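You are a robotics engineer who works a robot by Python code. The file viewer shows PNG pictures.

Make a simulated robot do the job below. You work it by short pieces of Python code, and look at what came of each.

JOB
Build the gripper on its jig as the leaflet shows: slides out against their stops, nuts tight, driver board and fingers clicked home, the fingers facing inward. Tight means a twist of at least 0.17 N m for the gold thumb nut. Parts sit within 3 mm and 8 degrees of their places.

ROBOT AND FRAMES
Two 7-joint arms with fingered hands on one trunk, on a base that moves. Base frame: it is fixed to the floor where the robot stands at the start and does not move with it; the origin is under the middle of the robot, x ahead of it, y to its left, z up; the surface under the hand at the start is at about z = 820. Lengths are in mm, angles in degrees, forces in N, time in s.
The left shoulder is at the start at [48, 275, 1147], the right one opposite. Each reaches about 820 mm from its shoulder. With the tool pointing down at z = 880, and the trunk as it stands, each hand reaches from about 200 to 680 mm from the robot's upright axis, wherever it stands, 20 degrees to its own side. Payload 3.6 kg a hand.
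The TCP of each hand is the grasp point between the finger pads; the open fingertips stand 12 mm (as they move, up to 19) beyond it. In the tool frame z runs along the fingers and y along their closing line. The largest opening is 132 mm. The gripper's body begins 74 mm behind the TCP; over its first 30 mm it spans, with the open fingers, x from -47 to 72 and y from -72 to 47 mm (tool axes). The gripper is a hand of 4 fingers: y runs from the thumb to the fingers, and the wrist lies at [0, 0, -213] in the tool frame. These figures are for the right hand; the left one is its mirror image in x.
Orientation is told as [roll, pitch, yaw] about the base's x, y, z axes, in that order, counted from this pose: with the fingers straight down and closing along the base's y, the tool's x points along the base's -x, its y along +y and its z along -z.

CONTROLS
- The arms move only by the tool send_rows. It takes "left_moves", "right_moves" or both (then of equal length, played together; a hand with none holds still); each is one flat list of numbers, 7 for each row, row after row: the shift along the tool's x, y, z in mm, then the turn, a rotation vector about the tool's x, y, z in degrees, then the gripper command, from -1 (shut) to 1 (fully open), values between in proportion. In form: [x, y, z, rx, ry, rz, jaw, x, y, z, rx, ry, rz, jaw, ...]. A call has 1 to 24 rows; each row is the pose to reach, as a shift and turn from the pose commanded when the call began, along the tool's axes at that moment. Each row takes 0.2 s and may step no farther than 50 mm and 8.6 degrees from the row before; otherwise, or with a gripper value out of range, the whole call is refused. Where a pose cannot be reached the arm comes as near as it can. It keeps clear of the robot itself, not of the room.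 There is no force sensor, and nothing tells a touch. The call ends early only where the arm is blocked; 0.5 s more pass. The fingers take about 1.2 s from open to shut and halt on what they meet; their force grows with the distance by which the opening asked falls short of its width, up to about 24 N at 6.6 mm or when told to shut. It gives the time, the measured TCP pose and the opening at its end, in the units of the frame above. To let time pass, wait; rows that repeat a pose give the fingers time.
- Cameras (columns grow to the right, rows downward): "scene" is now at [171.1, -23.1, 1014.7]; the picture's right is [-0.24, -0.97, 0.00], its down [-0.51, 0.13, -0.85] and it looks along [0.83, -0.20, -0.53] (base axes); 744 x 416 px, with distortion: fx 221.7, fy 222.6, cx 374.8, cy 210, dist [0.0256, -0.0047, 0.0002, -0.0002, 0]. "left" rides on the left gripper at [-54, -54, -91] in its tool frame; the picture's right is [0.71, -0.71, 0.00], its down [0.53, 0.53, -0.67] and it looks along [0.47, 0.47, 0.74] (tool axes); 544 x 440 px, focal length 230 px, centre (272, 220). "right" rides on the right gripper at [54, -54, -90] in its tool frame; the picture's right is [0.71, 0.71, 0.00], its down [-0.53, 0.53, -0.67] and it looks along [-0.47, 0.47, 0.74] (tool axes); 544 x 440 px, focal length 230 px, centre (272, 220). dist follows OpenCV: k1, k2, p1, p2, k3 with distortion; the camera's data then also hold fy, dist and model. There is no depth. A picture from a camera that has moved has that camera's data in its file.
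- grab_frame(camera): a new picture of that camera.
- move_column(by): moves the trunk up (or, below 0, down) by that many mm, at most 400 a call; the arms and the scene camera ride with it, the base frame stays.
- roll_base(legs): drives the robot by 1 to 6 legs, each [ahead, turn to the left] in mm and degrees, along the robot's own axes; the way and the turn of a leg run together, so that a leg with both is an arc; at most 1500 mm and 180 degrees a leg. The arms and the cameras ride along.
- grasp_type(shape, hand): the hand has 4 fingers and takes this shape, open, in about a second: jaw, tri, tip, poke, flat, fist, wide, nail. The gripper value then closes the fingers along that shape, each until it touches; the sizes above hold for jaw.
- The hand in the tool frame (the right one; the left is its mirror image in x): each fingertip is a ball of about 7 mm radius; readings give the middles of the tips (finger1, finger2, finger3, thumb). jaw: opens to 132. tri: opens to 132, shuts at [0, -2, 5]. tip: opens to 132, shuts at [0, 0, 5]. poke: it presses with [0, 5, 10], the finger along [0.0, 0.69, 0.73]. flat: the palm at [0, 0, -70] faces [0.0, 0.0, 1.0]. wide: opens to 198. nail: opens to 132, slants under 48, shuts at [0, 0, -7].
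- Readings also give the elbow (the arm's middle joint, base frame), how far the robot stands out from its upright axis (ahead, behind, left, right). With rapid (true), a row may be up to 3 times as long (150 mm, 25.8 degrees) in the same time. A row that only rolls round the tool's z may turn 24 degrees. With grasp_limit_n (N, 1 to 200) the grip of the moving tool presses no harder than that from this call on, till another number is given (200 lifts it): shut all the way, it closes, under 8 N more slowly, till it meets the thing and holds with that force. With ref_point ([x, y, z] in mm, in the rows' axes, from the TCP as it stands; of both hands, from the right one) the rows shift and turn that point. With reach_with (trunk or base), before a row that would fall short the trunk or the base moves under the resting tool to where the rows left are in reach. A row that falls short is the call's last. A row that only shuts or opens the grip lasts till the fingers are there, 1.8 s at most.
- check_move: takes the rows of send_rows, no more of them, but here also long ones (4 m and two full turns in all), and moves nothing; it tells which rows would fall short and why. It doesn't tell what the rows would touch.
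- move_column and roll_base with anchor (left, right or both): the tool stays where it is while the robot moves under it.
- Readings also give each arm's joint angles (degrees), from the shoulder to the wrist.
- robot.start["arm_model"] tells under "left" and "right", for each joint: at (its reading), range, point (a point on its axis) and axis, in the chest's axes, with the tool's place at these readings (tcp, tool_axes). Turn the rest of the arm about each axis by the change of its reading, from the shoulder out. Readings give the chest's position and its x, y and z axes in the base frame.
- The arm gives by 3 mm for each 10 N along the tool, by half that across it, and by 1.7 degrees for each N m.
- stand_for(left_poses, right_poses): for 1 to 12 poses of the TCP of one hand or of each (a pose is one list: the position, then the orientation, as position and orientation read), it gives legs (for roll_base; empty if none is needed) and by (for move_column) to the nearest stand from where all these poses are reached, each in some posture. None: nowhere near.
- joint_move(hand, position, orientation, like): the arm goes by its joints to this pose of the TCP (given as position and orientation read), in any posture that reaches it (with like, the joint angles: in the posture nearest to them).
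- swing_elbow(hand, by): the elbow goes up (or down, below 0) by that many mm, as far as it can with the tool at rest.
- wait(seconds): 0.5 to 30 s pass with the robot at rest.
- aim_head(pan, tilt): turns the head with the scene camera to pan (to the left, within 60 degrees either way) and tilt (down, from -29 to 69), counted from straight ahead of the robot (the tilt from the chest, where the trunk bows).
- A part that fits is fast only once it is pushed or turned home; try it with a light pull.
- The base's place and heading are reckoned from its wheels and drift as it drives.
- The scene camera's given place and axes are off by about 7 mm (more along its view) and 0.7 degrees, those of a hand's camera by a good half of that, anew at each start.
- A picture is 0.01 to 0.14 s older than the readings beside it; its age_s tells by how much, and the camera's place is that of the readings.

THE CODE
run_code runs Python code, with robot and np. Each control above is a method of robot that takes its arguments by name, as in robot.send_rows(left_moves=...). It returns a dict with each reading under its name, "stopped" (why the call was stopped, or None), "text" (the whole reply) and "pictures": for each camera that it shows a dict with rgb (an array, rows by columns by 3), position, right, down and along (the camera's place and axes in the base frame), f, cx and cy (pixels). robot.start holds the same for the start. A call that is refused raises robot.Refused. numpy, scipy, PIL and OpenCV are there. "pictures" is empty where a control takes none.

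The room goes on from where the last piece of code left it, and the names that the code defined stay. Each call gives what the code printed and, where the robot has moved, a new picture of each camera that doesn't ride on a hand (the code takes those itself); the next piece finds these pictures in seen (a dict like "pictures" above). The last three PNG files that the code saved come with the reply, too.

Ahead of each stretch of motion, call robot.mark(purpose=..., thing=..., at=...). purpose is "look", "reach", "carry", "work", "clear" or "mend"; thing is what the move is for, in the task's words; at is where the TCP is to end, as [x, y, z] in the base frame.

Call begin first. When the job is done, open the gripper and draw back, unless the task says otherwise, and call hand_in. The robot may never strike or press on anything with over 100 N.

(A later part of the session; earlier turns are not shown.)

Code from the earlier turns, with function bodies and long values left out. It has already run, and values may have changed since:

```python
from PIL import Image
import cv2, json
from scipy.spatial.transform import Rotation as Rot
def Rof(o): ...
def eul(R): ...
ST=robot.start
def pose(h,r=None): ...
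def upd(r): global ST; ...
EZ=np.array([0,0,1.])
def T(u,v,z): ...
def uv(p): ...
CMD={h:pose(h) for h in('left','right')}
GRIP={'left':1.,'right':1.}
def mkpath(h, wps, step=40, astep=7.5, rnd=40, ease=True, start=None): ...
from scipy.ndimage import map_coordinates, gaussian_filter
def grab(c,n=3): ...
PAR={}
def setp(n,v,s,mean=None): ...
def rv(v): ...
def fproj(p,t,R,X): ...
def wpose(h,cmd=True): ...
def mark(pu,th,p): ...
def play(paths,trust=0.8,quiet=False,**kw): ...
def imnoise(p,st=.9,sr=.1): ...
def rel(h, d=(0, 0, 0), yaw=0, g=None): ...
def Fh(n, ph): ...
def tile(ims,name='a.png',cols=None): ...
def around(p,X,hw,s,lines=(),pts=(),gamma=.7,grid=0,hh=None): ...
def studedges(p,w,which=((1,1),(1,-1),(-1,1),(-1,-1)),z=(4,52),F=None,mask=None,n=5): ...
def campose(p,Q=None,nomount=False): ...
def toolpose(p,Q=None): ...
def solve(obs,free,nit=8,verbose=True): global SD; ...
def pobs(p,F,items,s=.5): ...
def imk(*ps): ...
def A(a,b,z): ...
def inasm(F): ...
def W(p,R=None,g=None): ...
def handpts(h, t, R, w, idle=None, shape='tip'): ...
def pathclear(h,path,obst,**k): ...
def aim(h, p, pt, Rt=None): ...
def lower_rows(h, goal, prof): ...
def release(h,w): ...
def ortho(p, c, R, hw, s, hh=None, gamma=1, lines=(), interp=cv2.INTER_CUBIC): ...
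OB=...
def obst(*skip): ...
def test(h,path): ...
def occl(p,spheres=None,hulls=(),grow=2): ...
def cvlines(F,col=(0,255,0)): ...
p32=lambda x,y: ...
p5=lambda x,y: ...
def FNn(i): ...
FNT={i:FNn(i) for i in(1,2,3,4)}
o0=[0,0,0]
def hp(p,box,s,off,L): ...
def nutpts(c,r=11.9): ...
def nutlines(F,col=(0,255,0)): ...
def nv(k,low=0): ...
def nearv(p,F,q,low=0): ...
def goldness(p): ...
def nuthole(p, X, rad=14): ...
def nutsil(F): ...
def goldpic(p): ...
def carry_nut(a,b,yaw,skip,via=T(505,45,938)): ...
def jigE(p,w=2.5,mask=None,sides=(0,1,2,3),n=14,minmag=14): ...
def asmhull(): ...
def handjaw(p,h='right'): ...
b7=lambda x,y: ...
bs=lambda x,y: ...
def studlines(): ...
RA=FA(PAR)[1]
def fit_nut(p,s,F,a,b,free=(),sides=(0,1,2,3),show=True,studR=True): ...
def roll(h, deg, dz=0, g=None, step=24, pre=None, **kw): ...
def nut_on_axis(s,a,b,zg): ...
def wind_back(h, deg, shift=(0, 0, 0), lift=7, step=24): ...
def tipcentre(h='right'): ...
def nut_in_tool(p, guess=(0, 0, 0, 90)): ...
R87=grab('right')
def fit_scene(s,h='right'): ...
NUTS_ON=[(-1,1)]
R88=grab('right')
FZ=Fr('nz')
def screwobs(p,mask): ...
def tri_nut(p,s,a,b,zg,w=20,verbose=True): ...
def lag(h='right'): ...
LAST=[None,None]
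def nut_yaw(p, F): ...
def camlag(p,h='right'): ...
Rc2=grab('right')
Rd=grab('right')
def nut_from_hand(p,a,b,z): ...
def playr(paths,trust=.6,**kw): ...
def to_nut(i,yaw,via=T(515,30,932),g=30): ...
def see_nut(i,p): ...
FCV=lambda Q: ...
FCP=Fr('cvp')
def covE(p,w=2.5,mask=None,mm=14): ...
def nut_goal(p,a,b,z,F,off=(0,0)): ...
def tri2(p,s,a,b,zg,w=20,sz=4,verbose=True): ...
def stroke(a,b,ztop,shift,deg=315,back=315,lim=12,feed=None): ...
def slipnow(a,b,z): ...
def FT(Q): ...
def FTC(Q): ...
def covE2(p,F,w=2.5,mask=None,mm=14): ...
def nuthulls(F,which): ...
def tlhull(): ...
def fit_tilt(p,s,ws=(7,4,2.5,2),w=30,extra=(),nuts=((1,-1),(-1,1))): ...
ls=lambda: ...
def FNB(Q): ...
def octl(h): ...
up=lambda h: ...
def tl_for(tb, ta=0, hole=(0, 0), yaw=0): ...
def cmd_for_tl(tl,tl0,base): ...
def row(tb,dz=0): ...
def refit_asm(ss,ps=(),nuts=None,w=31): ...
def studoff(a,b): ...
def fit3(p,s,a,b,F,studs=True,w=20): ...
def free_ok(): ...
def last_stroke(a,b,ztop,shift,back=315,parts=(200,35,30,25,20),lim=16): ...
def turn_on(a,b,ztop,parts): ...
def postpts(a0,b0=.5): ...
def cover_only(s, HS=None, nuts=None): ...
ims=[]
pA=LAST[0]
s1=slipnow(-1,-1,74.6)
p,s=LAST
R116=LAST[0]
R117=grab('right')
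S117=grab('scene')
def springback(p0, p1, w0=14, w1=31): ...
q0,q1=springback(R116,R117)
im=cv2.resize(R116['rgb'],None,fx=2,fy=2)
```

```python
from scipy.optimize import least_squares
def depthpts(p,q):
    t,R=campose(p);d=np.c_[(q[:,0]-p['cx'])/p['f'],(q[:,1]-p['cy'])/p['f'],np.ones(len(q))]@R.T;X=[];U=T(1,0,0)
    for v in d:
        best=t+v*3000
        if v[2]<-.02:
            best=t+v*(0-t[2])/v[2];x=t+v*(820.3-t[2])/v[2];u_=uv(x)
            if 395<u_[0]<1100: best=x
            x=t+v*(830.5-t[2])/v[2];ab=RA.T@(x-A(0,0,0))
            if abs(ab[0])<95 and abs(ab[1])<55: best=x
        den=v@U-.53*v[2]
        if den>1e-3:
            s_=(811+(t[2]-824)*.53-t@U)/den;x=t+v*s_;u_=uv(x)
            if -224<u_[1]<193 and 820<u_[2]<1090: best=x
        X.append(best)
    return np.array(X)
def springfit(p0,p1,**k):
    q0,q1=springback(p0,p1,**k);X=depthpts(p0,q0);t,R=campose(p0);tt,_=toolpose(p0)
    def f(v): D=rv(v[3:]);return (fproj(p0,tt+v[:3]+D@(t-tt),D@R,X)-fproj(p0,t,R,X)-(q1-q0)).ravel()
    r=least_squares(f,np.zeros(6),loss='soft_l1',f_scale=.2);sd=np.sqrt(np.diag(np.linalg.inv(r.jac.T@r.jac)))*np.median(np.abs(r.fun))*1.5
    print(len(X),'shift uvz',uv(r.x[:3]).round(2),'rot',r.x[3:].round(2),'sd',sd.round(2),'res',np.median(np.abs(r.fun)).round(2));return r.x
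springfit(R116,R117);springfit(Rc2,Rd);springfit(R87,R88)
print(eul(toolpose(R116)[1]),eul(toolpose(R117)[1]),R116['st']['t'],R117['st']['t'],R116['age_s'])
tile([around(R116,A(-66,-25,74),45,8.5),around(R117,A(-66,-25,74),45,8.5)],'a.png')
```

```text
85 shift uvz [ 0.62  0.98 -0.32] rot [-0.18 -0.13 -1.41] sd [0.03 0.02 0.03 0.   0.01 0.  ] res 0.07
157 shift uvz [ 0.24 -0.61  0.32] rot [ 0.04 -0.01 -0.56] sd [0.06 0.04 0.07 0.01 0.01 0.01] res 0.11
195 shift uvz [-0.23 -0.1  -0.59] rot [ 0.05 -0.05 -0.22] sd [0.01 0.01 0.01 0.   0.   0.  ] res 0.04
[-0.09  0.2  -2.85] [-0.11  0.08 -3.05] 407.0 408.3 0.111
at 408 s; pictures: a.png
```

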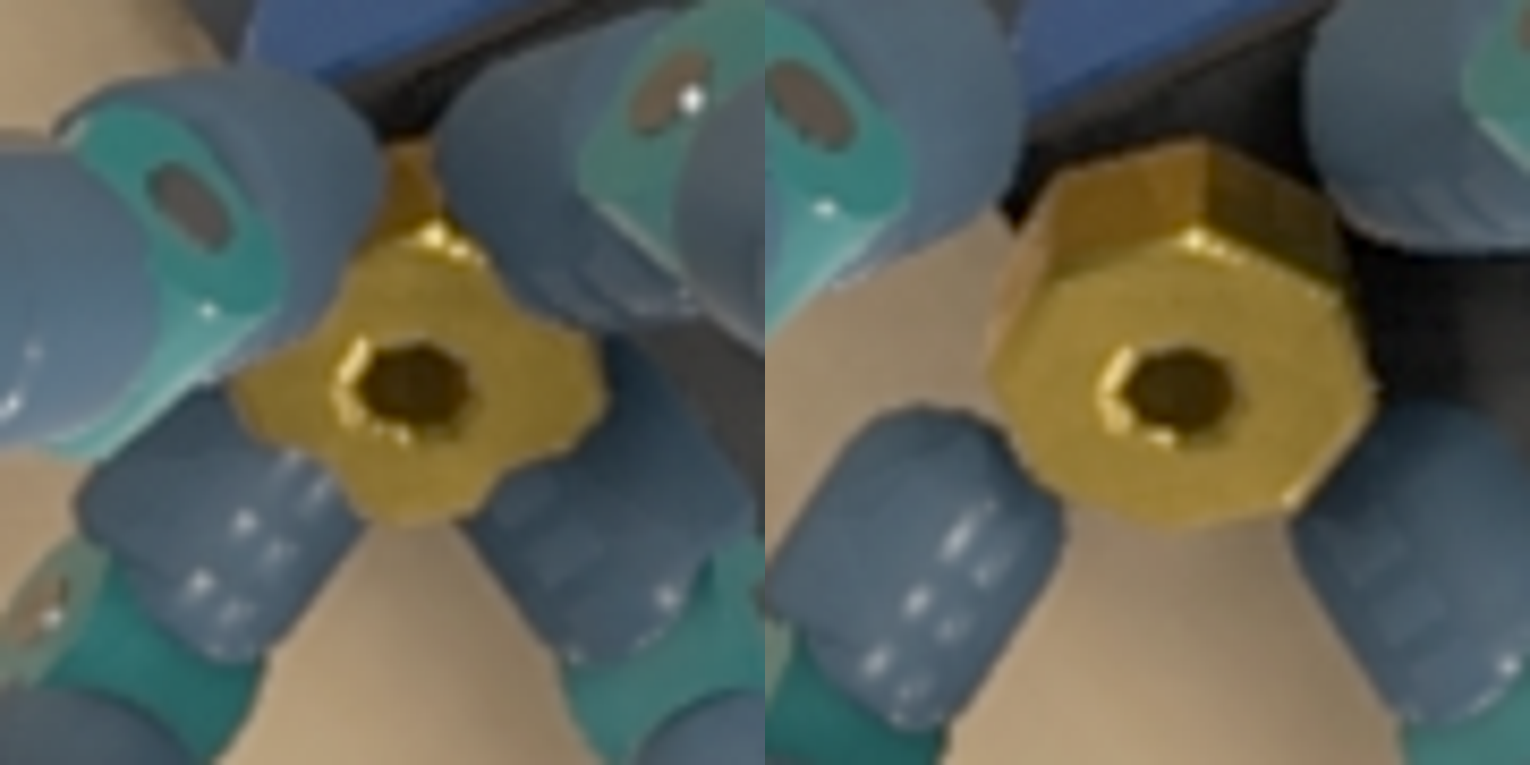

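```python
fl=nut_from_hand(R117,-1,-1,74.6);hy=eul(wpose('right')[1])[2];back=(fl[0]-hy)%45+45;print(fl,hy,back)
t,R=toolpose(R117);print('nut in tool',R.T@(FZ(PAR)[0]-t))
assert 58<back<76
sh=np.array([0,0,A(0,0,73.6)[2]-wpose('right')[0][2]]);print(sh)
wind_back('right',back,sh,lift=6)
play({'right':[rel('right',g=-1)]},trust=0,quiet=True,grasp_limit_n=200);print('grip',ST['right_grip_width'],tipcentre().round(1),'lag',round(lag(),2));s0=slipnow(-1,-1,74.6);print(np.round(s0,1));pA=LAST[0]
roll('right',20,dz=.1);upd(robot.wait(seconds=.5));print('lag at rest',lag())
s1=slipnow(-1,-1,74.6);print(np.round(s1,1));R118=LAST[0]
tile([around(pA,A(-66,-25,74),45,8.5),around(R118,A(-66,-25,74),45,8.5)],'a.png')
```

```text
(np.float64(13.707842691660405), np.float64(0.34791823975104724)) -2.951040404137911 61.658883095798316
nut in tool [ 1.9  -0.87 -1.74]
[0.   0.   0.52]
back t 409.3 err [-0.3 -0.3  0. ] [-0.24  0.14 -0.04] q7 95.7
grip 16.8 [0.5 1.4 0. ] lag -0.24
[-2.6  0.3 10.8]
t 411.3 err [-1.   0.1 -1.1] [-0.2   0.19  0.36] w 17.4 q7 115.3 tips [[13.0, -0.1, 3.5], [0.3, 14.4, 3.4], [-13.2, 0.6, 2.7], [0.0, -12.2, 4.6]]
lag at rest 0.3617810998094089
[10.1  0.3  4.3]
at 412 s; pictures: scene, a.png
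```

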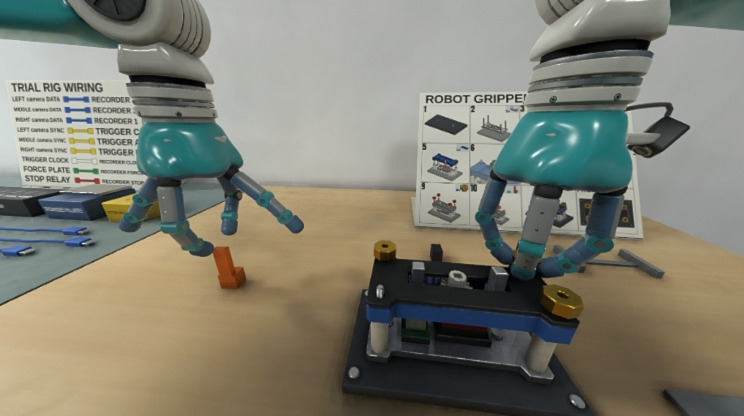

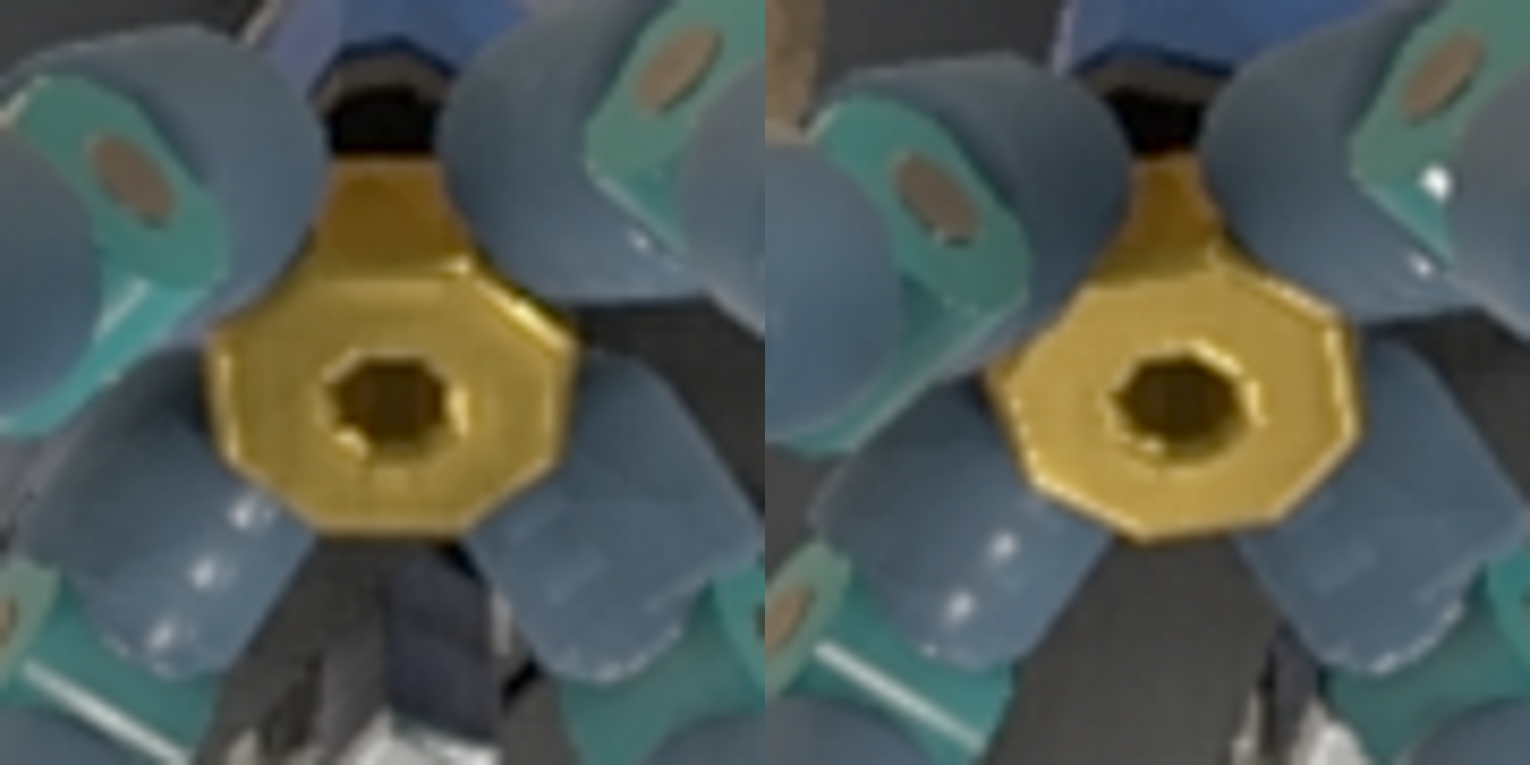

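```python
mark('clear','gold thumb nut',A(-66.05,-25,75))
release('right',29);print(ST['right_fingertips'],lag())
R119=grab('right');S119=grab('scene');imnoise(R119);imnoise(S119)
springfit(R118,R119);print(nut_from_hand(R119,-1,-1,74.6))
tile([around(R118,A(-66,-25,74),45,8.5),around(R119,A(-66,-25,74),45,8.5)],'a.png')
```

```text
opened to 27.5 t 413.3
[[20.2, -0.5, 5.4], [-0.1, 21.0, 4.8], [-20.0, -0.4, 4.3], [0.0, -21.5, 5.5]] -0.038333504496842946
109 shift uvz [0.51 0.36 0.8 ] rot [ 0.11 -0.14 -0.42] sd [0.05 0.05 0.08 0.01 0.01 0.01] res 0.14
(np.float64(4.2975835779570595), np.float64(0.17618209154896008))
at 413 s; pictures: scene, a.png
```

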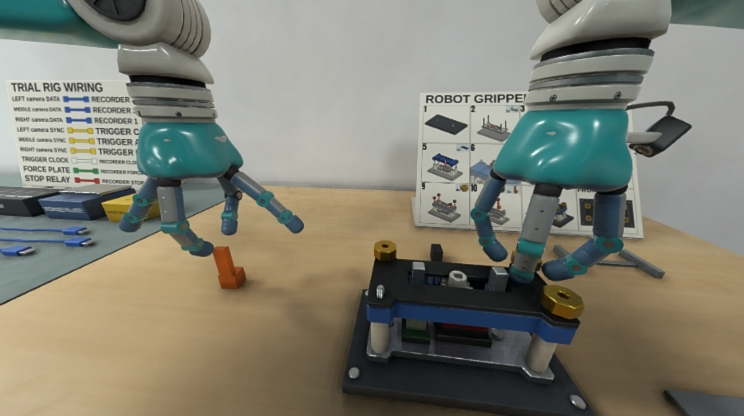

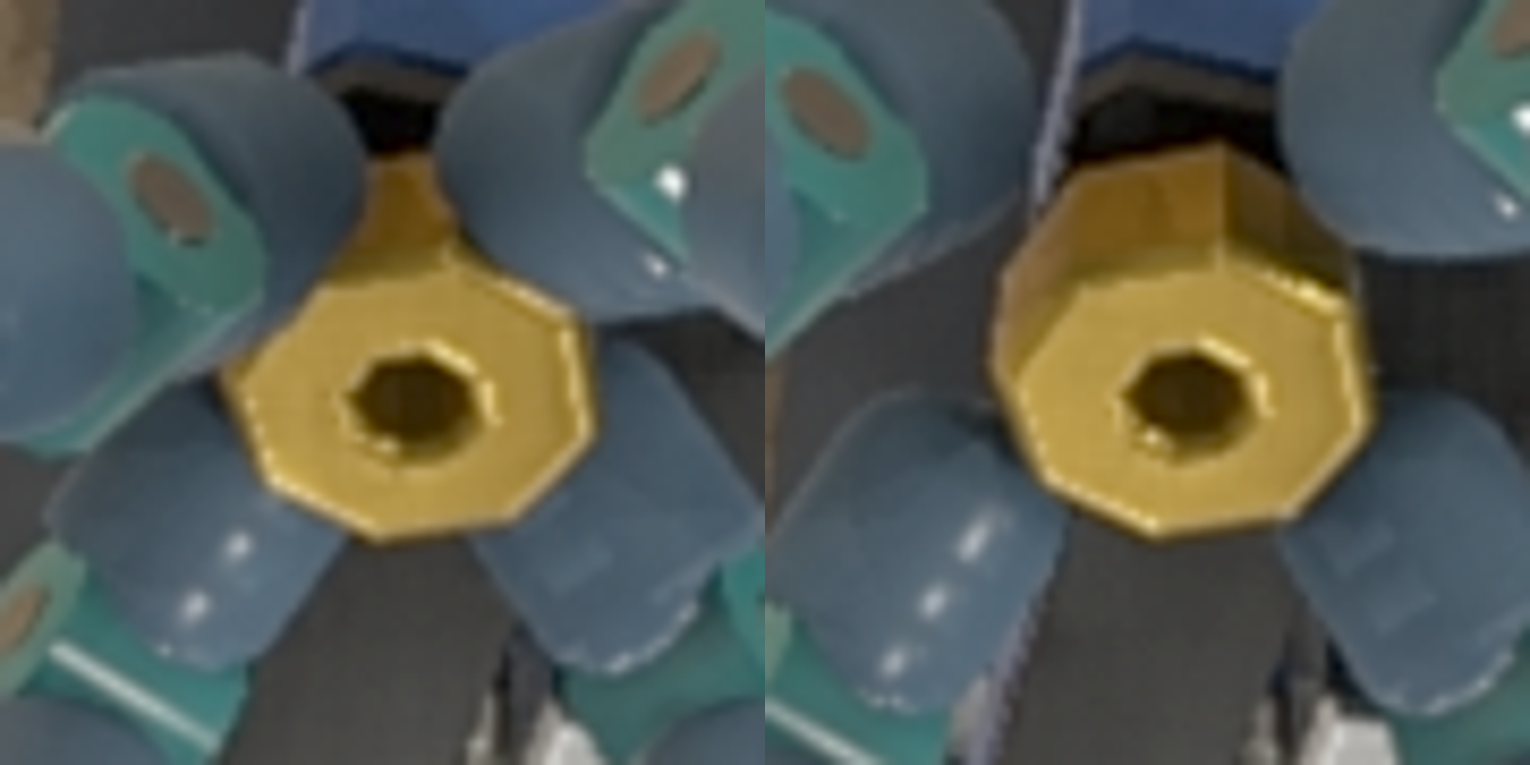

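```python
NUTS_ON.append((-1,-1));OB['nC']=nutpts(A(-66.05,-25,74.5))
def to_nut(i,yaw,via=T(515,30,932),g=None):
    t0,R0w=wpose('right');y0=eul(R0w)[2];y0+=360*np.floor((yaw-y0)/360);c=FNT[i](PAR)[0];f=lambda x:Rof([0,0,y0+(yaw-y0)*x])
    pr=[W(t0+9*EZ,f(0),GRIP['right'])]
    pr+=mkpath('right',[W(t0+24*EZ,f(.03)),W((t0+via)/2+T(0,0,17),f(.33)),W(via,f(.6)),W(c+T(14,10,46),f(.95)),W(c+22*EZ,f(1))],step=30,astep=22,rnd=20,start=pr[0][:2])
    ok=test('right',pr);pc=pathclear('right',pr,obst(),shape='jaw');print(len(pr),round(yaw-y0),ok,pc)
    assert ok.startswith('every') and pc[1:].min()>4
    mark('reach','gold thumb nut',c);playr({'right':pr},rapid=True)
to_nut(4,282,via=T(515,0,932))
R120=grab('right');S120=grab('scene');imnoise(S120);print(ST['right_fingertips'])
see_nut(4,R120)
tile([around(R120,FNT[4](PAR)[0],100,4,lines=nutlines(FNT[4],(255,255,0))),around(S120,A(0,0,35),130,3.07,lines=cvlines(FCP,(255,0,0)))],'a.png')
```

```text
15 243 every row is in reach [ 2.  11.1 10.9 16.9 23.5 39.6 49.7 66.7 83.6 74.7 64.1 50.  36.5 18.7 10.4]
right t 416.8 uvz [ 458.  -140.9  861.7] eul [  0.   -0.2 -78.1] err cam [ 0.2  0.3 -0.6] read [-1.1  0.7 -0.3] w 28.4 q [  46   93  -61  141 -101   73 -154]
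[[21.4, -0.5, 5.2], [-0.1, 21.0, 4.8], [-20.8, 0.2, 4.8], [0.0, -21.5, 5.5]]
nut in tool [ 1.1 -1.5 22.5] 1 [ 1.4 -0.9  1.1] flats [8.2 0.4]
at 417 s; pictures: scene, a.png
```

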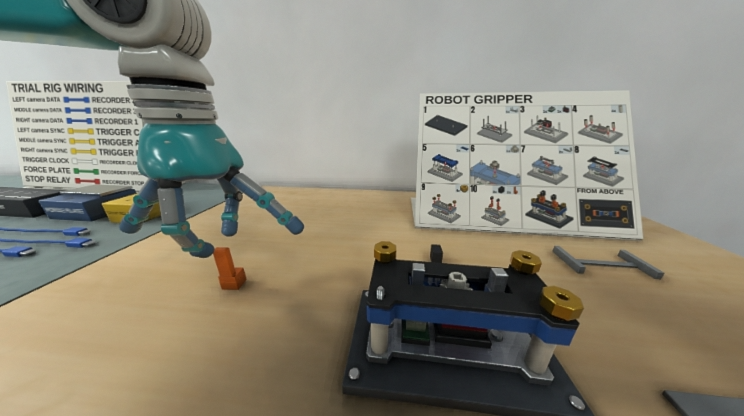

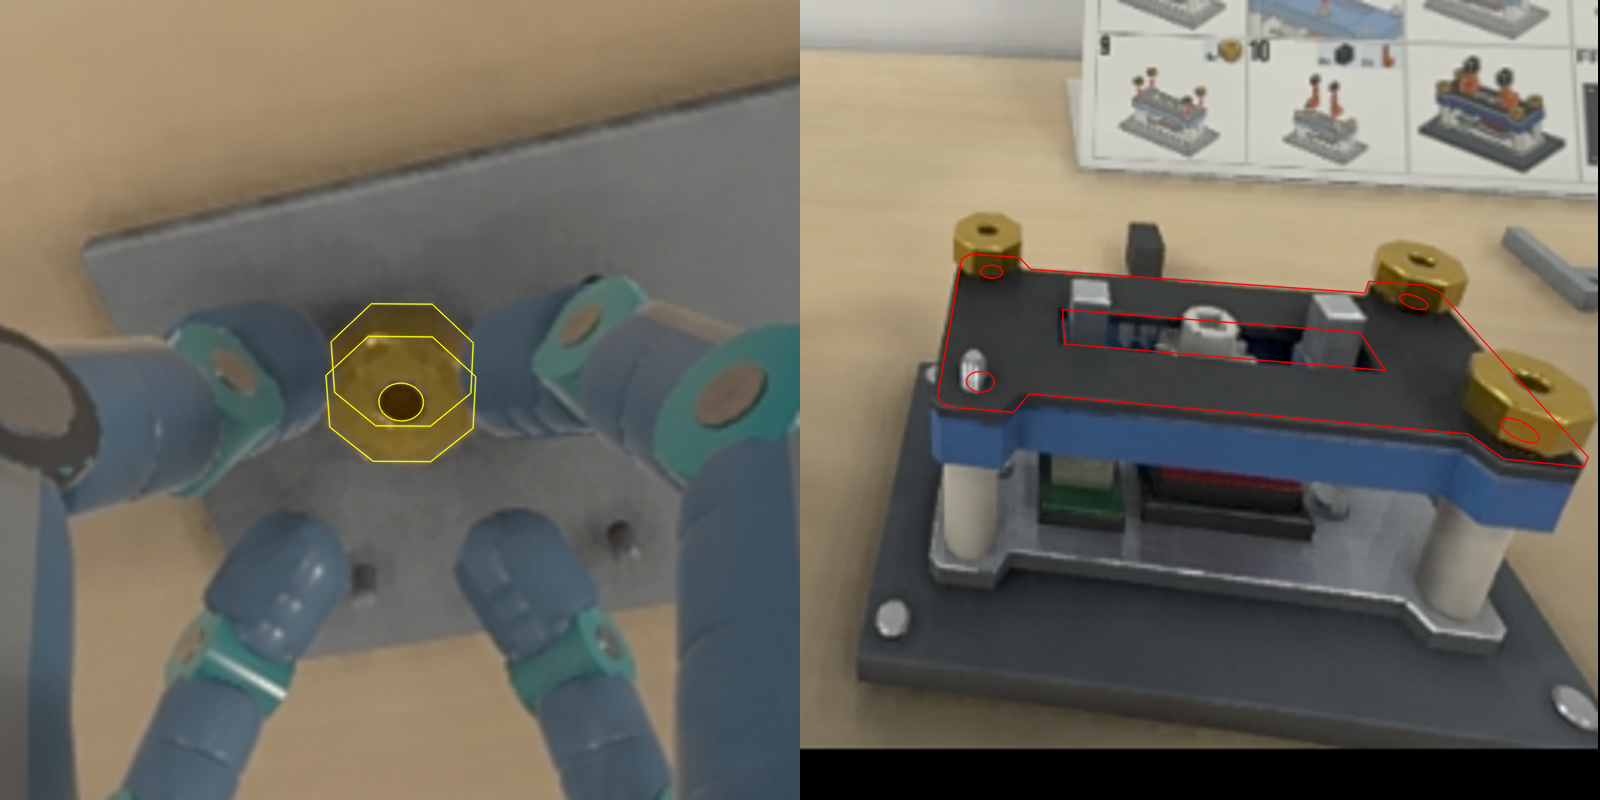

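```python
goal=aim('right',R120,FNT[4](PAR)[0]+.5*EZ,Rof([0,0,280]))
pr=lower_rows('right',goal,[(.9,12),(1,4),(1,0)])
print(test('right',pr),pathclear('right',pr,obst('n4'),shape='jaw'))
play({'right':pr},trust=0)
R121=grab('right');S121=grab('scene');imnoise(S121);see_nut(4,R121);print(ST['right_fingertips'])
setp('tl',np.zeros(6),[1,1,.02,1,.01,.01])
def refit_asm(ss,ps=(),nuts=None,w=31):
    nuts=nuts or NUTS_ON;setp('tl',np.r_[PAR['tl'][:2],0,PAR['tl'][3],0,0],[1,1,.02,1,.01,.01],mean=np.zeros(6));N0=np.array([[0,0,0,1.]])
    for ww in(3.5,2.5,2):
        E=[]
        for s in ss:
            E+=jigE(s,3,occl(s,N0,tlhull(),2),(1,2,3),n=24)+covE2(s,FTC,ww,occl(s,N0,nuthulls(FT,nuts),2))
            if ww<3 and len(nuts)<4: E+=studedges(s,2,which=[k for k in((1,1),(-1,-1)) if k not in nuts],z=(60,64),n=3,F=FT)
            for ab in nuts: x=[66.05*ab[0],25*ab[1],74.6];c,R=FT(PAR);E+=pobs(s,FT,[(x,nuthole(s,c+R@x,9)[0])],.4)
        for p in ps:
            HS=handpts('right',*toolpose(p),w,shape='jaw');E+=jigE(p,3,occl(p,HS[:-5],tlhull(),3),n=24)+covE2(p,FTC,ww,occl(p,HS[:-5],nuthulls(FT,nuts),3))
        solve(E,['tl']+imk(*ss,*ps),verbose=False)
    c,R=FTC(PAR);setp('cvp',np.r_[c,np.degrees(np.arctan2(R[1,0],R[0,0]))],[.3,.3,.3,.2]);print('tl',PAR['tl'].round(2),SD['tl'].round(2))
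refit_asm([S120,S121],[R119]);print(studoff(1,1))
tile([around(R121,FNT[4](PAR)[0],100,4,lines=nutlines(FNT[4],(255,255,0))),around(S121,A(0,0,35),130,3.07,lines=cvlines(FCP,(255,0,0)))],'a.png')
```

```text
every row is in reach [10.7  5.3  3.6]
right t 417.7 uvz [ 456.9 -140.1  840. ] eul [ -0.3   0.1 -79.8] err(uvz) cam [ 0.9  1.  -0.3] read [0.2 0.8 0.8] [-0.2  0.2  0.1] w 28.4 q [  44   91  -62  140 -104   72 -152]
nut in tool [ 0.6 -0.3  1.1] 1 [ 0.8 -1.7  1.4] flats [8.5 0.3]
[[21.4, -0.5, 5.2], [-0.1, 21.0, 4.8], [-20.8, 0.2, 4.8], [0.0, -21.5, 5.5]]
tl [ 0.48  0.37 -0.   -0.27 -0.    0.  ] [0.18 0.19 0.02 0.15 0.01 0.01]
[0.6  0.06]
at 418 s; pictures: scene, a.png
```

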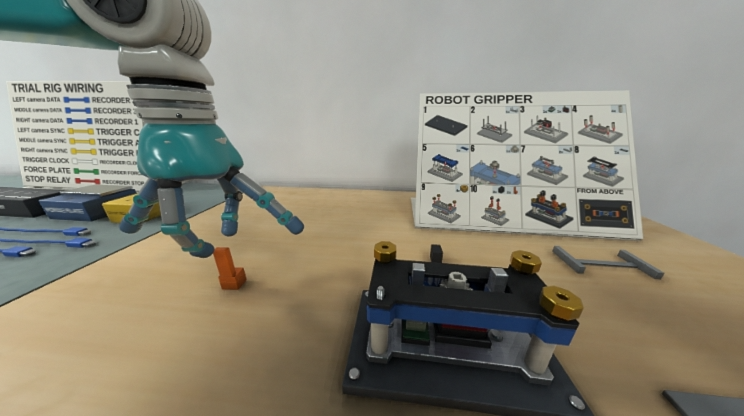

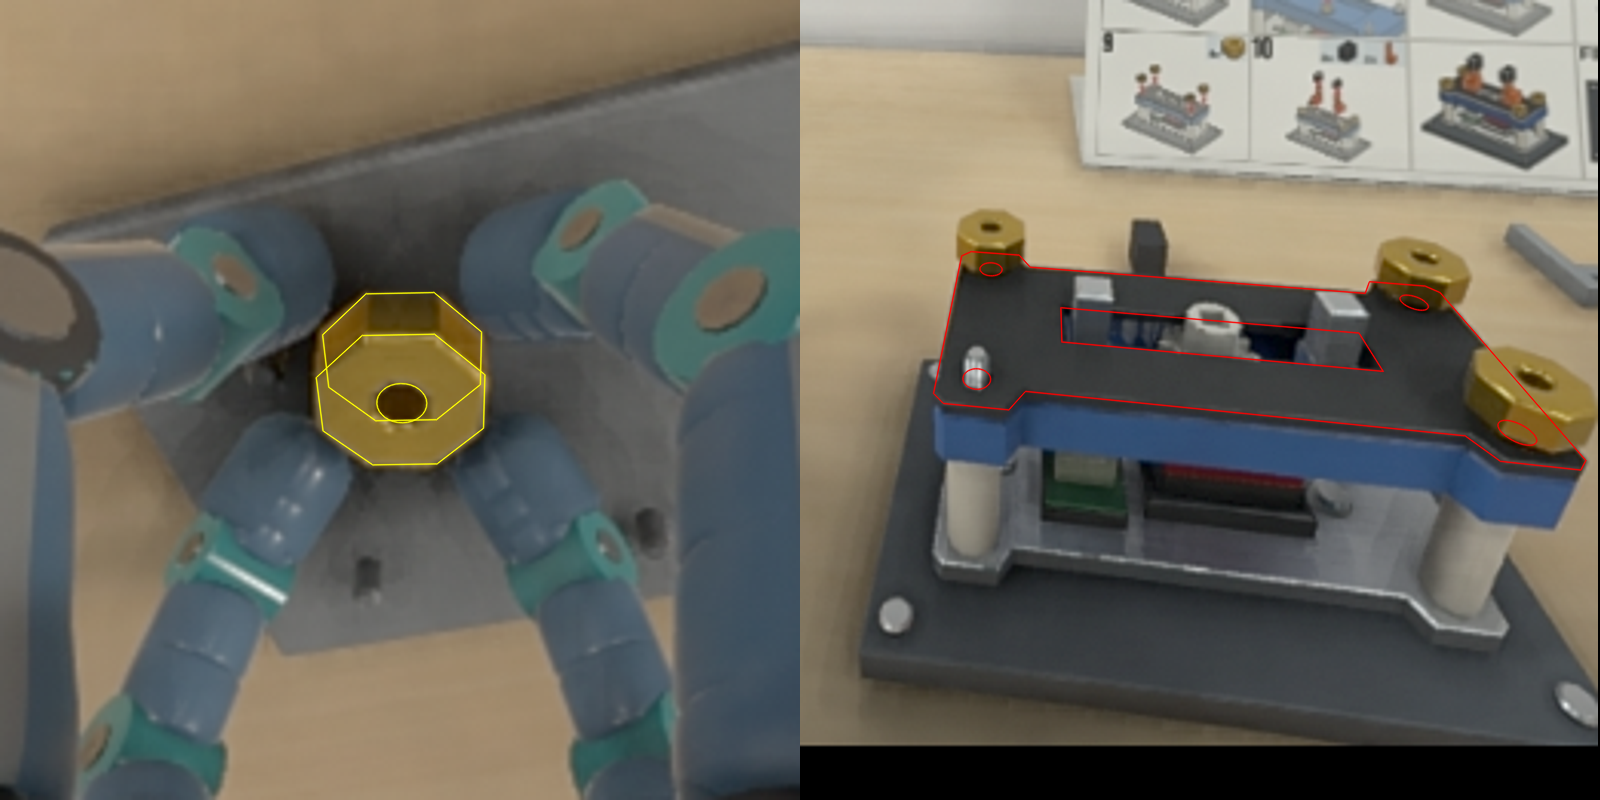

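```python
play({'right':[rel('right',(0,0,-.5),g=-1)]},trust=0,grasp_limit_n=12);print(ST['right_fingertips'],tipcentre())
R122=grab('right');imnoise(R122)
tc=tipcentre();setp('nh',[tc[0],tc[1],-1.5,0,0,0],[.5,.5,1.5,30,1,1])
F=Fh('nh',R122);solve(pobs(R122,F,[(o0,nuthole(R122,F(PAR)[0],14)[0])],.3),['nh'])
assert 14<ST['right_grip_width']<24 and np.hypot(*tc[:2])<2
del OB['n4']
carry_nut(1,1,333,(),via=T(505,45,940))
R123=grab('right');S123=grab('scene');imnoise(R123);imnoise(S123)
d=fit3(R123,S123,1,1,Fh('nh',R123))
```

```text
right t 418.8 uvz [ 457.1 -140.1  839.6] eul [ -0.3   0.1 -79.8] err(uvz) cam [ 1.1  0.9 -0.2] read [0.2 0.7 0.9] [-0.2  0.2  0.1] w 16.8 q [  44   91  -63  140 -104   72 -152]
[[14.9, 0.5, 5.5], [-0.8, 15.7, 5.2], [-15.0, 0.1, 5.2], [0.3, -13.1, 5.4]] [-0.05  1.3   0.  ]
nh [-0.04  0.89  0.65  0.    0.    0.  ] +- [ 0.35  0.34  0.6  30.    1.    1.  ]
16 every row is in reach [11.9 36.4 53.5 64.  70.1 78.6 81.8 62.6 41.5 18.9 14.1 18.1 31.2 23.7 18.3 12.6] [11.4 35.  51.5 61.9 67.4 76.1 80.7 76.6 47.4 20.1 11.1 18.2 29.2 24.5 16.6  8.7]
right t 422.6 uvz [526.9 249.9 929.7] eul [  0.2   0.1 -26.9] err(uvz) cam [-0.3  0.8 -0.1] read [0.4 1.4 0.3] [ 0.2 -0.   0.1] w 16.3 q [  86   15  -69  104  -95   95 -164]
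nut-stud [ 0.2  -0.25 90.18] nh [-0.15  0.89  0.03] holes 1 [[0.4, -0.1, -0.3], [0.6, -0.7, 0.8]] [(5, -0.2), (1, 0.1), (14, 0.0), (7, -0.1), (2, 0.3), (8, -0.1)]
at 423 s; pictures: scene, a.png
```

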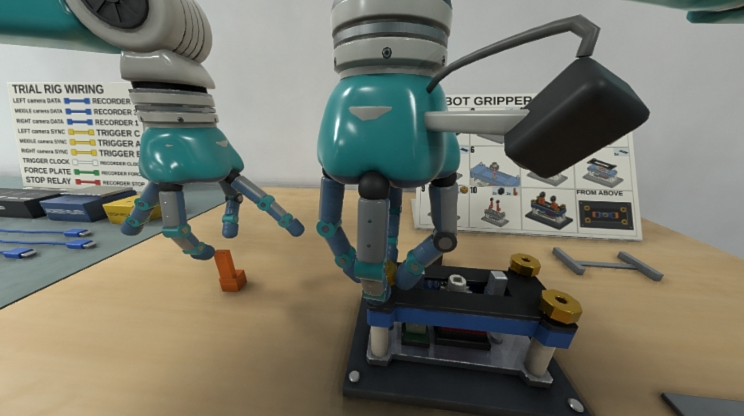

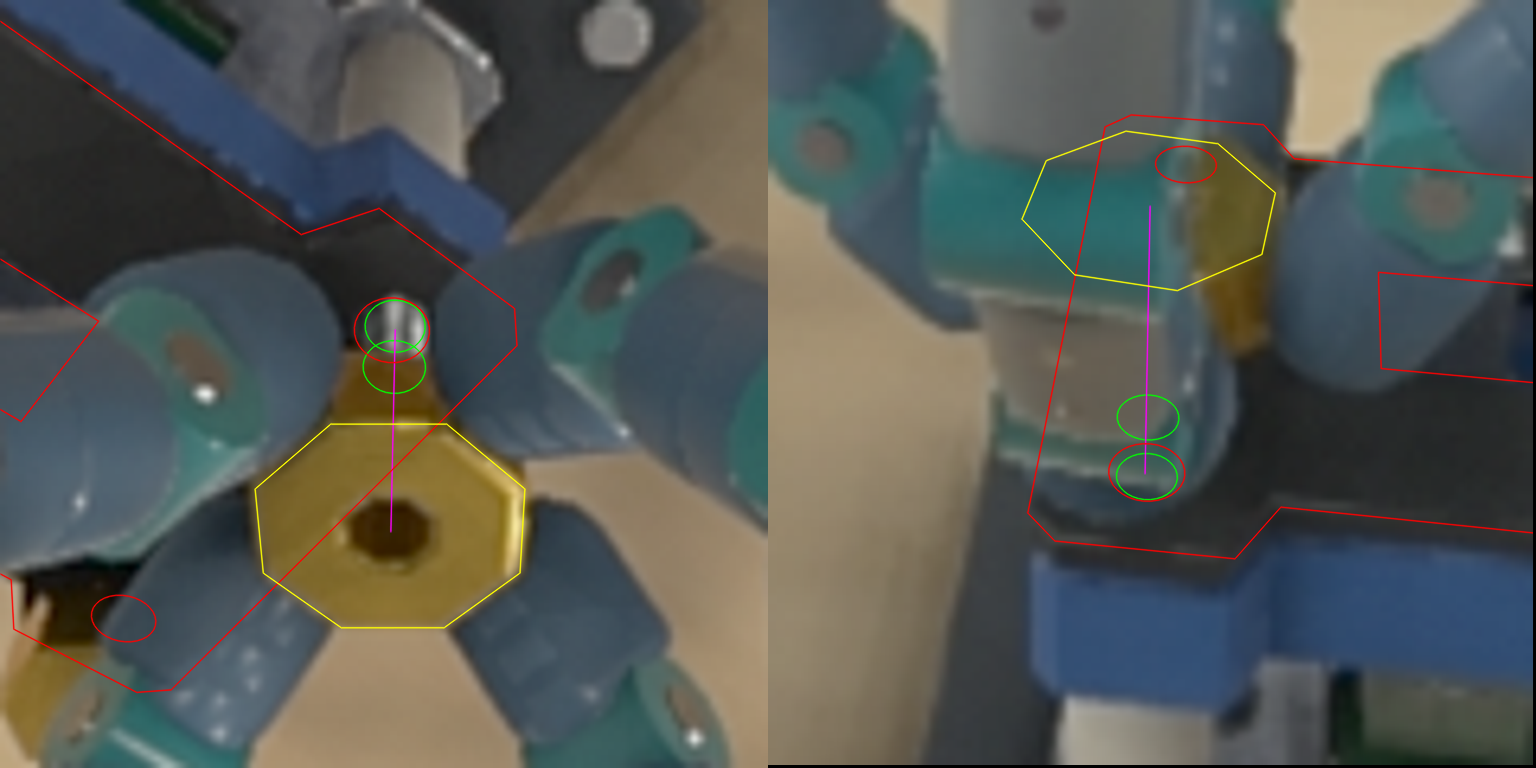

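```python
t,R=toolpose(R123)
goal=aim('right',R123,t+RA@np.array([-.2,.3,79.0-d[2]]))
pr=lower_rows('right',goal,[(1,7),(1,3.5),(1,1.5),(1,0)])
play({'right':pr},trust=0);print(ST['right_fingertips'])
R124=grab('right');S124=grab('scene');imnoise(R124);imnoise(S124)
setp('nh',PAR['nh'],[.3,.3,.5,30,1,1])
d=fit3(R124,S124,1,1,Fh('nh',R124),studs=False)
```

```text
right t 423.8 uvz [527.2 250.1 918.1] eul [ -0.3   0.1 -27. ] err(uvz) cam [ 0.4  0.9 -0.5] read [0.3 1.1 0.3] [-0.3  0.2 -0.1] w 16.2 q [  85   15  -70  103  -96   94 -164]
[[14.9, 0.5, 5.5], [-0.8, 15.7, 5.2], [-15.0, -0.3, 4.0], [0.4, -13.6, 5.2]]
nut-stud [ 0.3  -1.02 79.39] nh [-0.12  0.94  0.01] holes 1 [[0.8, -0.4, 0.4], [0.5, -0.7, 0.7]] [(3, -0.0), (1, 0.3), (14, 0.1), (7, -0.0), (1, 0.4)]
at 424 s; pictures: scene, a.png
```

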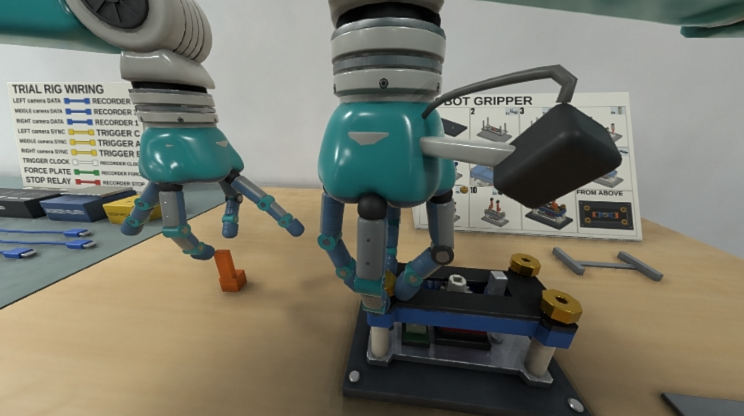

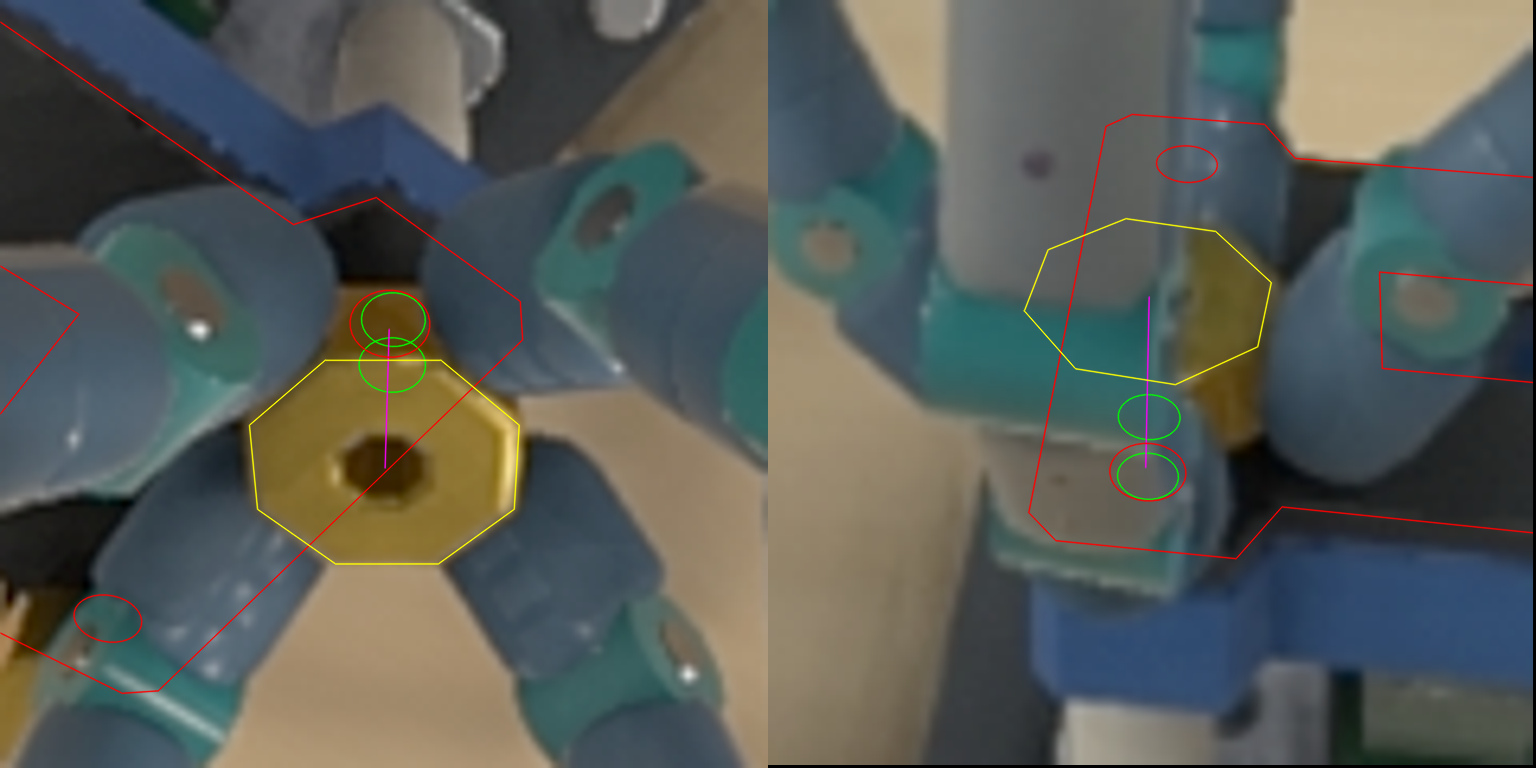

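```python
def roll(h,deg,dz=0,g=None,step=24,about=(0,0,0),**kw):
    g=GRIP[h] if g is None else g;n=int(np.ceil(abs(deg)/step+.4));w=np.ones(n);w[0]=.6 if n>2 else 1;f=np.cumsum(w)/w.sum();c=np.array(about,float)
    rows=[list(c-rv([0,0,deg*x])@c+[0,0,dz*x])+[0,0,deg*x,g] for x in f]
    r=upd(robot.send_rows(**{h+'_moves':[float(x) for q in rows for x in q]},**({'rapid':True} if dz or c.any() else {}),**kw))
    p,R=CMD[h];CMD[h]=(p+R@np.array(rows[-1][:3]),R@rv([0,0,deg]));GRIP[h]=g
    if r.get('stopped') or 'short' in r['text'] or 'blocked' in r['text']:
        print([l for l in r['text'].split('\n') if 'short' in l or 'block' in l or 'stop' in l]);CMD[h]=pose(h)
    pm,Rm=pose(h);print('t',ST['t'],'err',uv(pm-CMD[h][0]).round(1),Rot.from_matrix(Rm@CMD[h][1].T).as_rotvec(degrees=True).round(2),'w',ST[h+'_grip_width'],'q7',ST[h+'_joint angles'][6],'tips',ST[h+'_fingertips'])
    return r
mark('work','gold thumb nut',A(66.05,25,76))
roll('right',328,dz=2.0,about=(-.1,.9,0))
R125=grab('right');S125=grab('scene');imnoise(R125);imnoise(S125)
tri2(R125,S125,1,1,78,sz=2);print(lag(),tipcentre(),nut_yaw(R125,FZ),eul(wpose('right')[1]),inasm(lambda Q:toolpose(R125))[0],inasm(lambda Q:toolpose(R124))[0])
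tile([around(R125,A(66,25,70),70,5.5,lines=cvlines(FCP,(255,0,0))+nutlines(FZ,(255,255,0))),around(S125,A(66,25,70),55,7,lines=cvlines(FCP,(255,0,0))+nutlines(FZ,(255,255,0)))],'a.png')
```

```text
t 427.3 err [ 1.1  0.5 -0.9] [-0.28  0.29 -0.25] w 16.5 q7 163.5 tips [[14.9, 0.5, 5.5], [-0.8, 15.7, 5.2], [-15.0, -0.3, 4.0], [-1.0, -14.3, 4.7]]
nut [ 0.21 -1.02 77.37] sd [0.39 0.31 0.57] in tool [ 0.1  1.2 -0.8] holes 2 [14, 31] [[1.2, -0.9, 0.4], [0.3, -0.7, 0.4]] [[0.0, -0.1], [-0.0, -0.1]]
-0.24762540669539748 [-0.05  0.7   0.  ] (np.float64(3.111595939346074), np.float64(0.19517952209306047)) [ 0.05 -0.01  5.02] [65.26 23.35 76.54] [66.02 24.27 79.4 ]
at 427 s; pictures: scene, a.png
```

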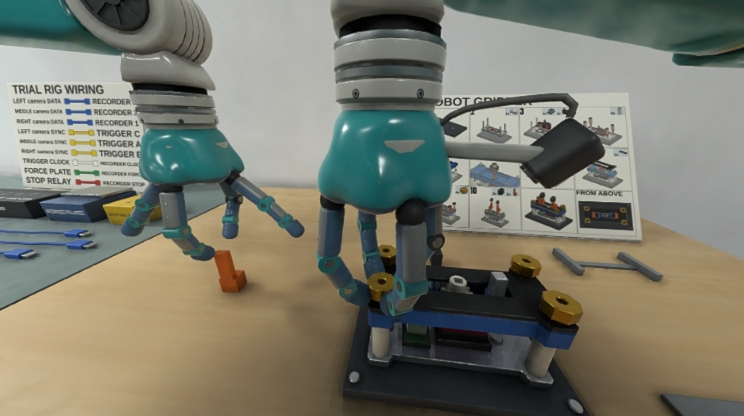

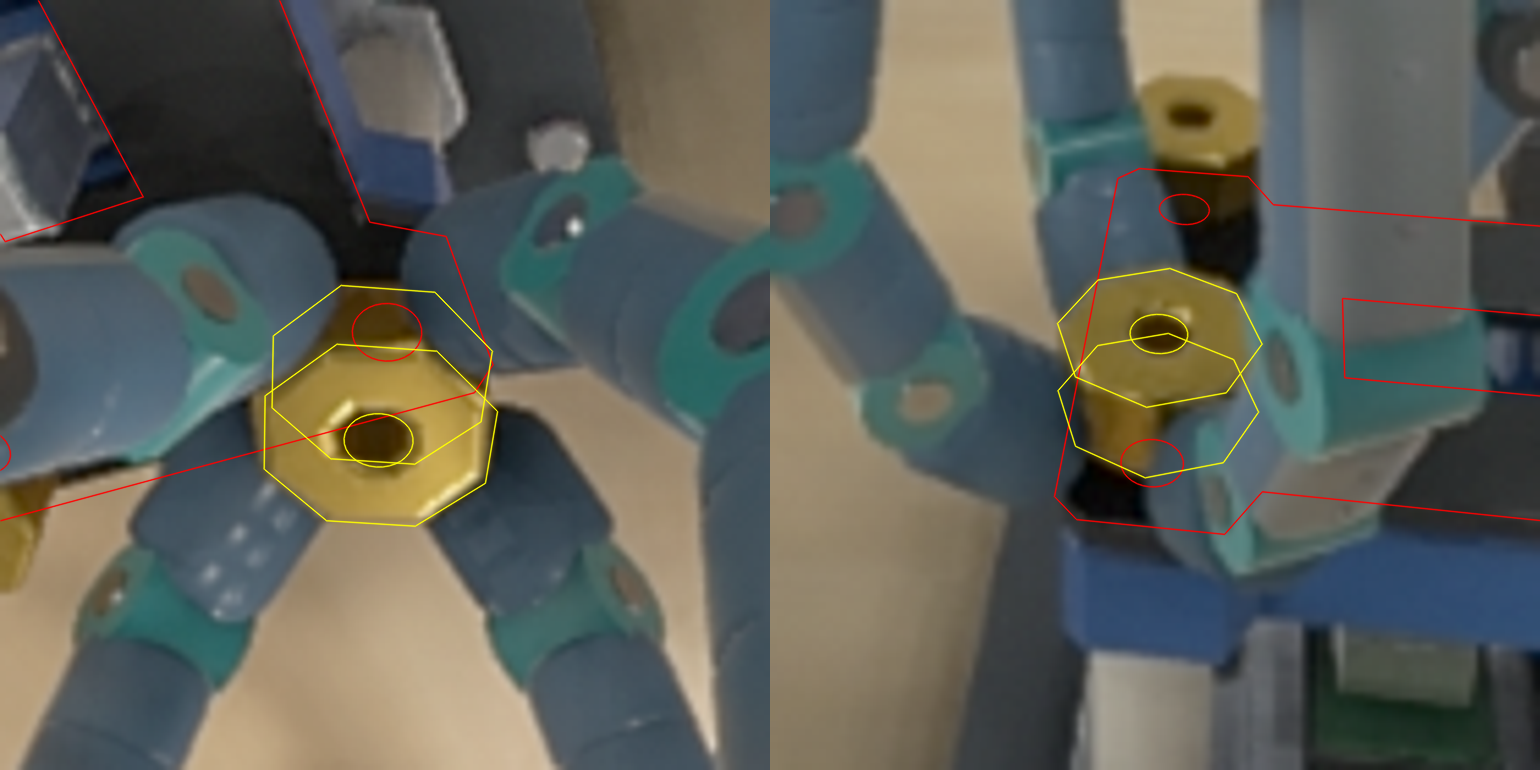

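```python
sh=wpose('right')[1]@np.array([0,.9,0]);zt=77.7
for k in range(3):
    release('right',30);free_ok()
    r=stroke(1,1,zt,sh);sh=.6*r[0];zt-=.875;print(r,np.round(nut_yaw(LAST[0],FZ),1),eul(wpose('right')[1])[2])
    if r[2]>.45: break
p,s=LAST
tile([around(p,A(66,25,70),70,5.5,lines=cvlines(FCP,(255,0,0))+nutlines(FZ,(255,255,0))),around(s,A(66,25,70),55,7,lines=cvlines(FCP,(255,0,0))+nutlines(FZ,(255,255,0)))],'a.png')
```

```text
opened to 29.4 t 428.4
back t 431.7 err [1.9 0.7 0.1] [ 0.09  0.02 -0.05] q7 -150.6
  grip 17.9 [-0.5  0.9  0. ]
t 436.1 err [ 0.2  0.1 -0.7] [-0.15 -0.    0.05] w 18.8 q7 163.1 tips [[15.3, 0.1, 5.1], [0.9, 16.3, 5.0], [-16.4, 0.0, 4.1], [0.5, -14.2, 5.7]]
nut [ 0.61 -0.01 76.82] sd [0.42 0.31 0.6 ] in tool [-0.2  1.2 -1. ] holes 2 [13, 30] [[0.7, -0.8, 1.0], [0.3, -0.7, 0.5]] [[0.0, -0.0], [-0.0, -0.1]]
(array([1.  , 0.34, 0.  ]), np.float64(76.82256288614951), np.float64(0.09996513516630684)) [4.7 0.2] 5.017734640113291
opened to 29.3 t 437.3
back t 440.6 err [-0.2 -0.1 -0.4] [-0.05  0.01  0.05] q7 -150.7
  grip 17.4 [0.3 1.1 0. ]
t 445.0 err [ 1.3  0.7 -0.6] [-0.17  0.2  -0.15] w 17.1 q7 163.2 tips [[15.3, 0.6, 5.3], [1.0, 16.7, 5.7], [-14.8, 0.0, 3.5], [-0.2, -14.7, 5.2]]
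nut [ 0.61 -0.5  75.91] sd [0.38 0.31 0.56] in tool [ 0.5  0.8 -1.1] holes 2 [13, 30] [[0.7, -1.1, 0.6], [0.4, -0.6, 0.4]] [[0.0, -0.1], [-0.0, -0.1]]
(array([0.48, 1.04, 0.  ]), np.float64(75.90803756483831), np.float64(-0.09974603240379004)) [5.7 0.2] 5.017734640113291
opened to 28.3 t 446.1
back t 449.4 err [ 0.2  0.7 -0. ] [-0.14  0.21  0.25] q7 -151.0
  grip 18.1 [-0.4 -0.   0. ]
t 453.8 err [ 1.6 -0.8 -0.6] [-0.07  0.21 -0.15] w 17.7 q7 162.7 tips [[14.7, -0.3, 4.3], [0.1, 15.3, 5.4], [-15.5, 0.4, 5.0], [0.3, -15.4, 5.5]]
nut [ 0.49 -0.57 75.23] sd [0.41 0.31 0.59] in tool [ 0.3 -0.4 -1.5] holes 2 [13, 28] [[0.2, -0.6, 0.4], [0.4, -0.7, 0.3]] [[0.0, -0.0], [-0.0, -0.1]]
(array([ 0.27, -0.3 , -0.  ]), np.float64(75.23335260183865), np.float64(-0.19995855853351935)) [6.7 0.2] 5.017734640113291
at 454 s; pictures: scene, a.png
```

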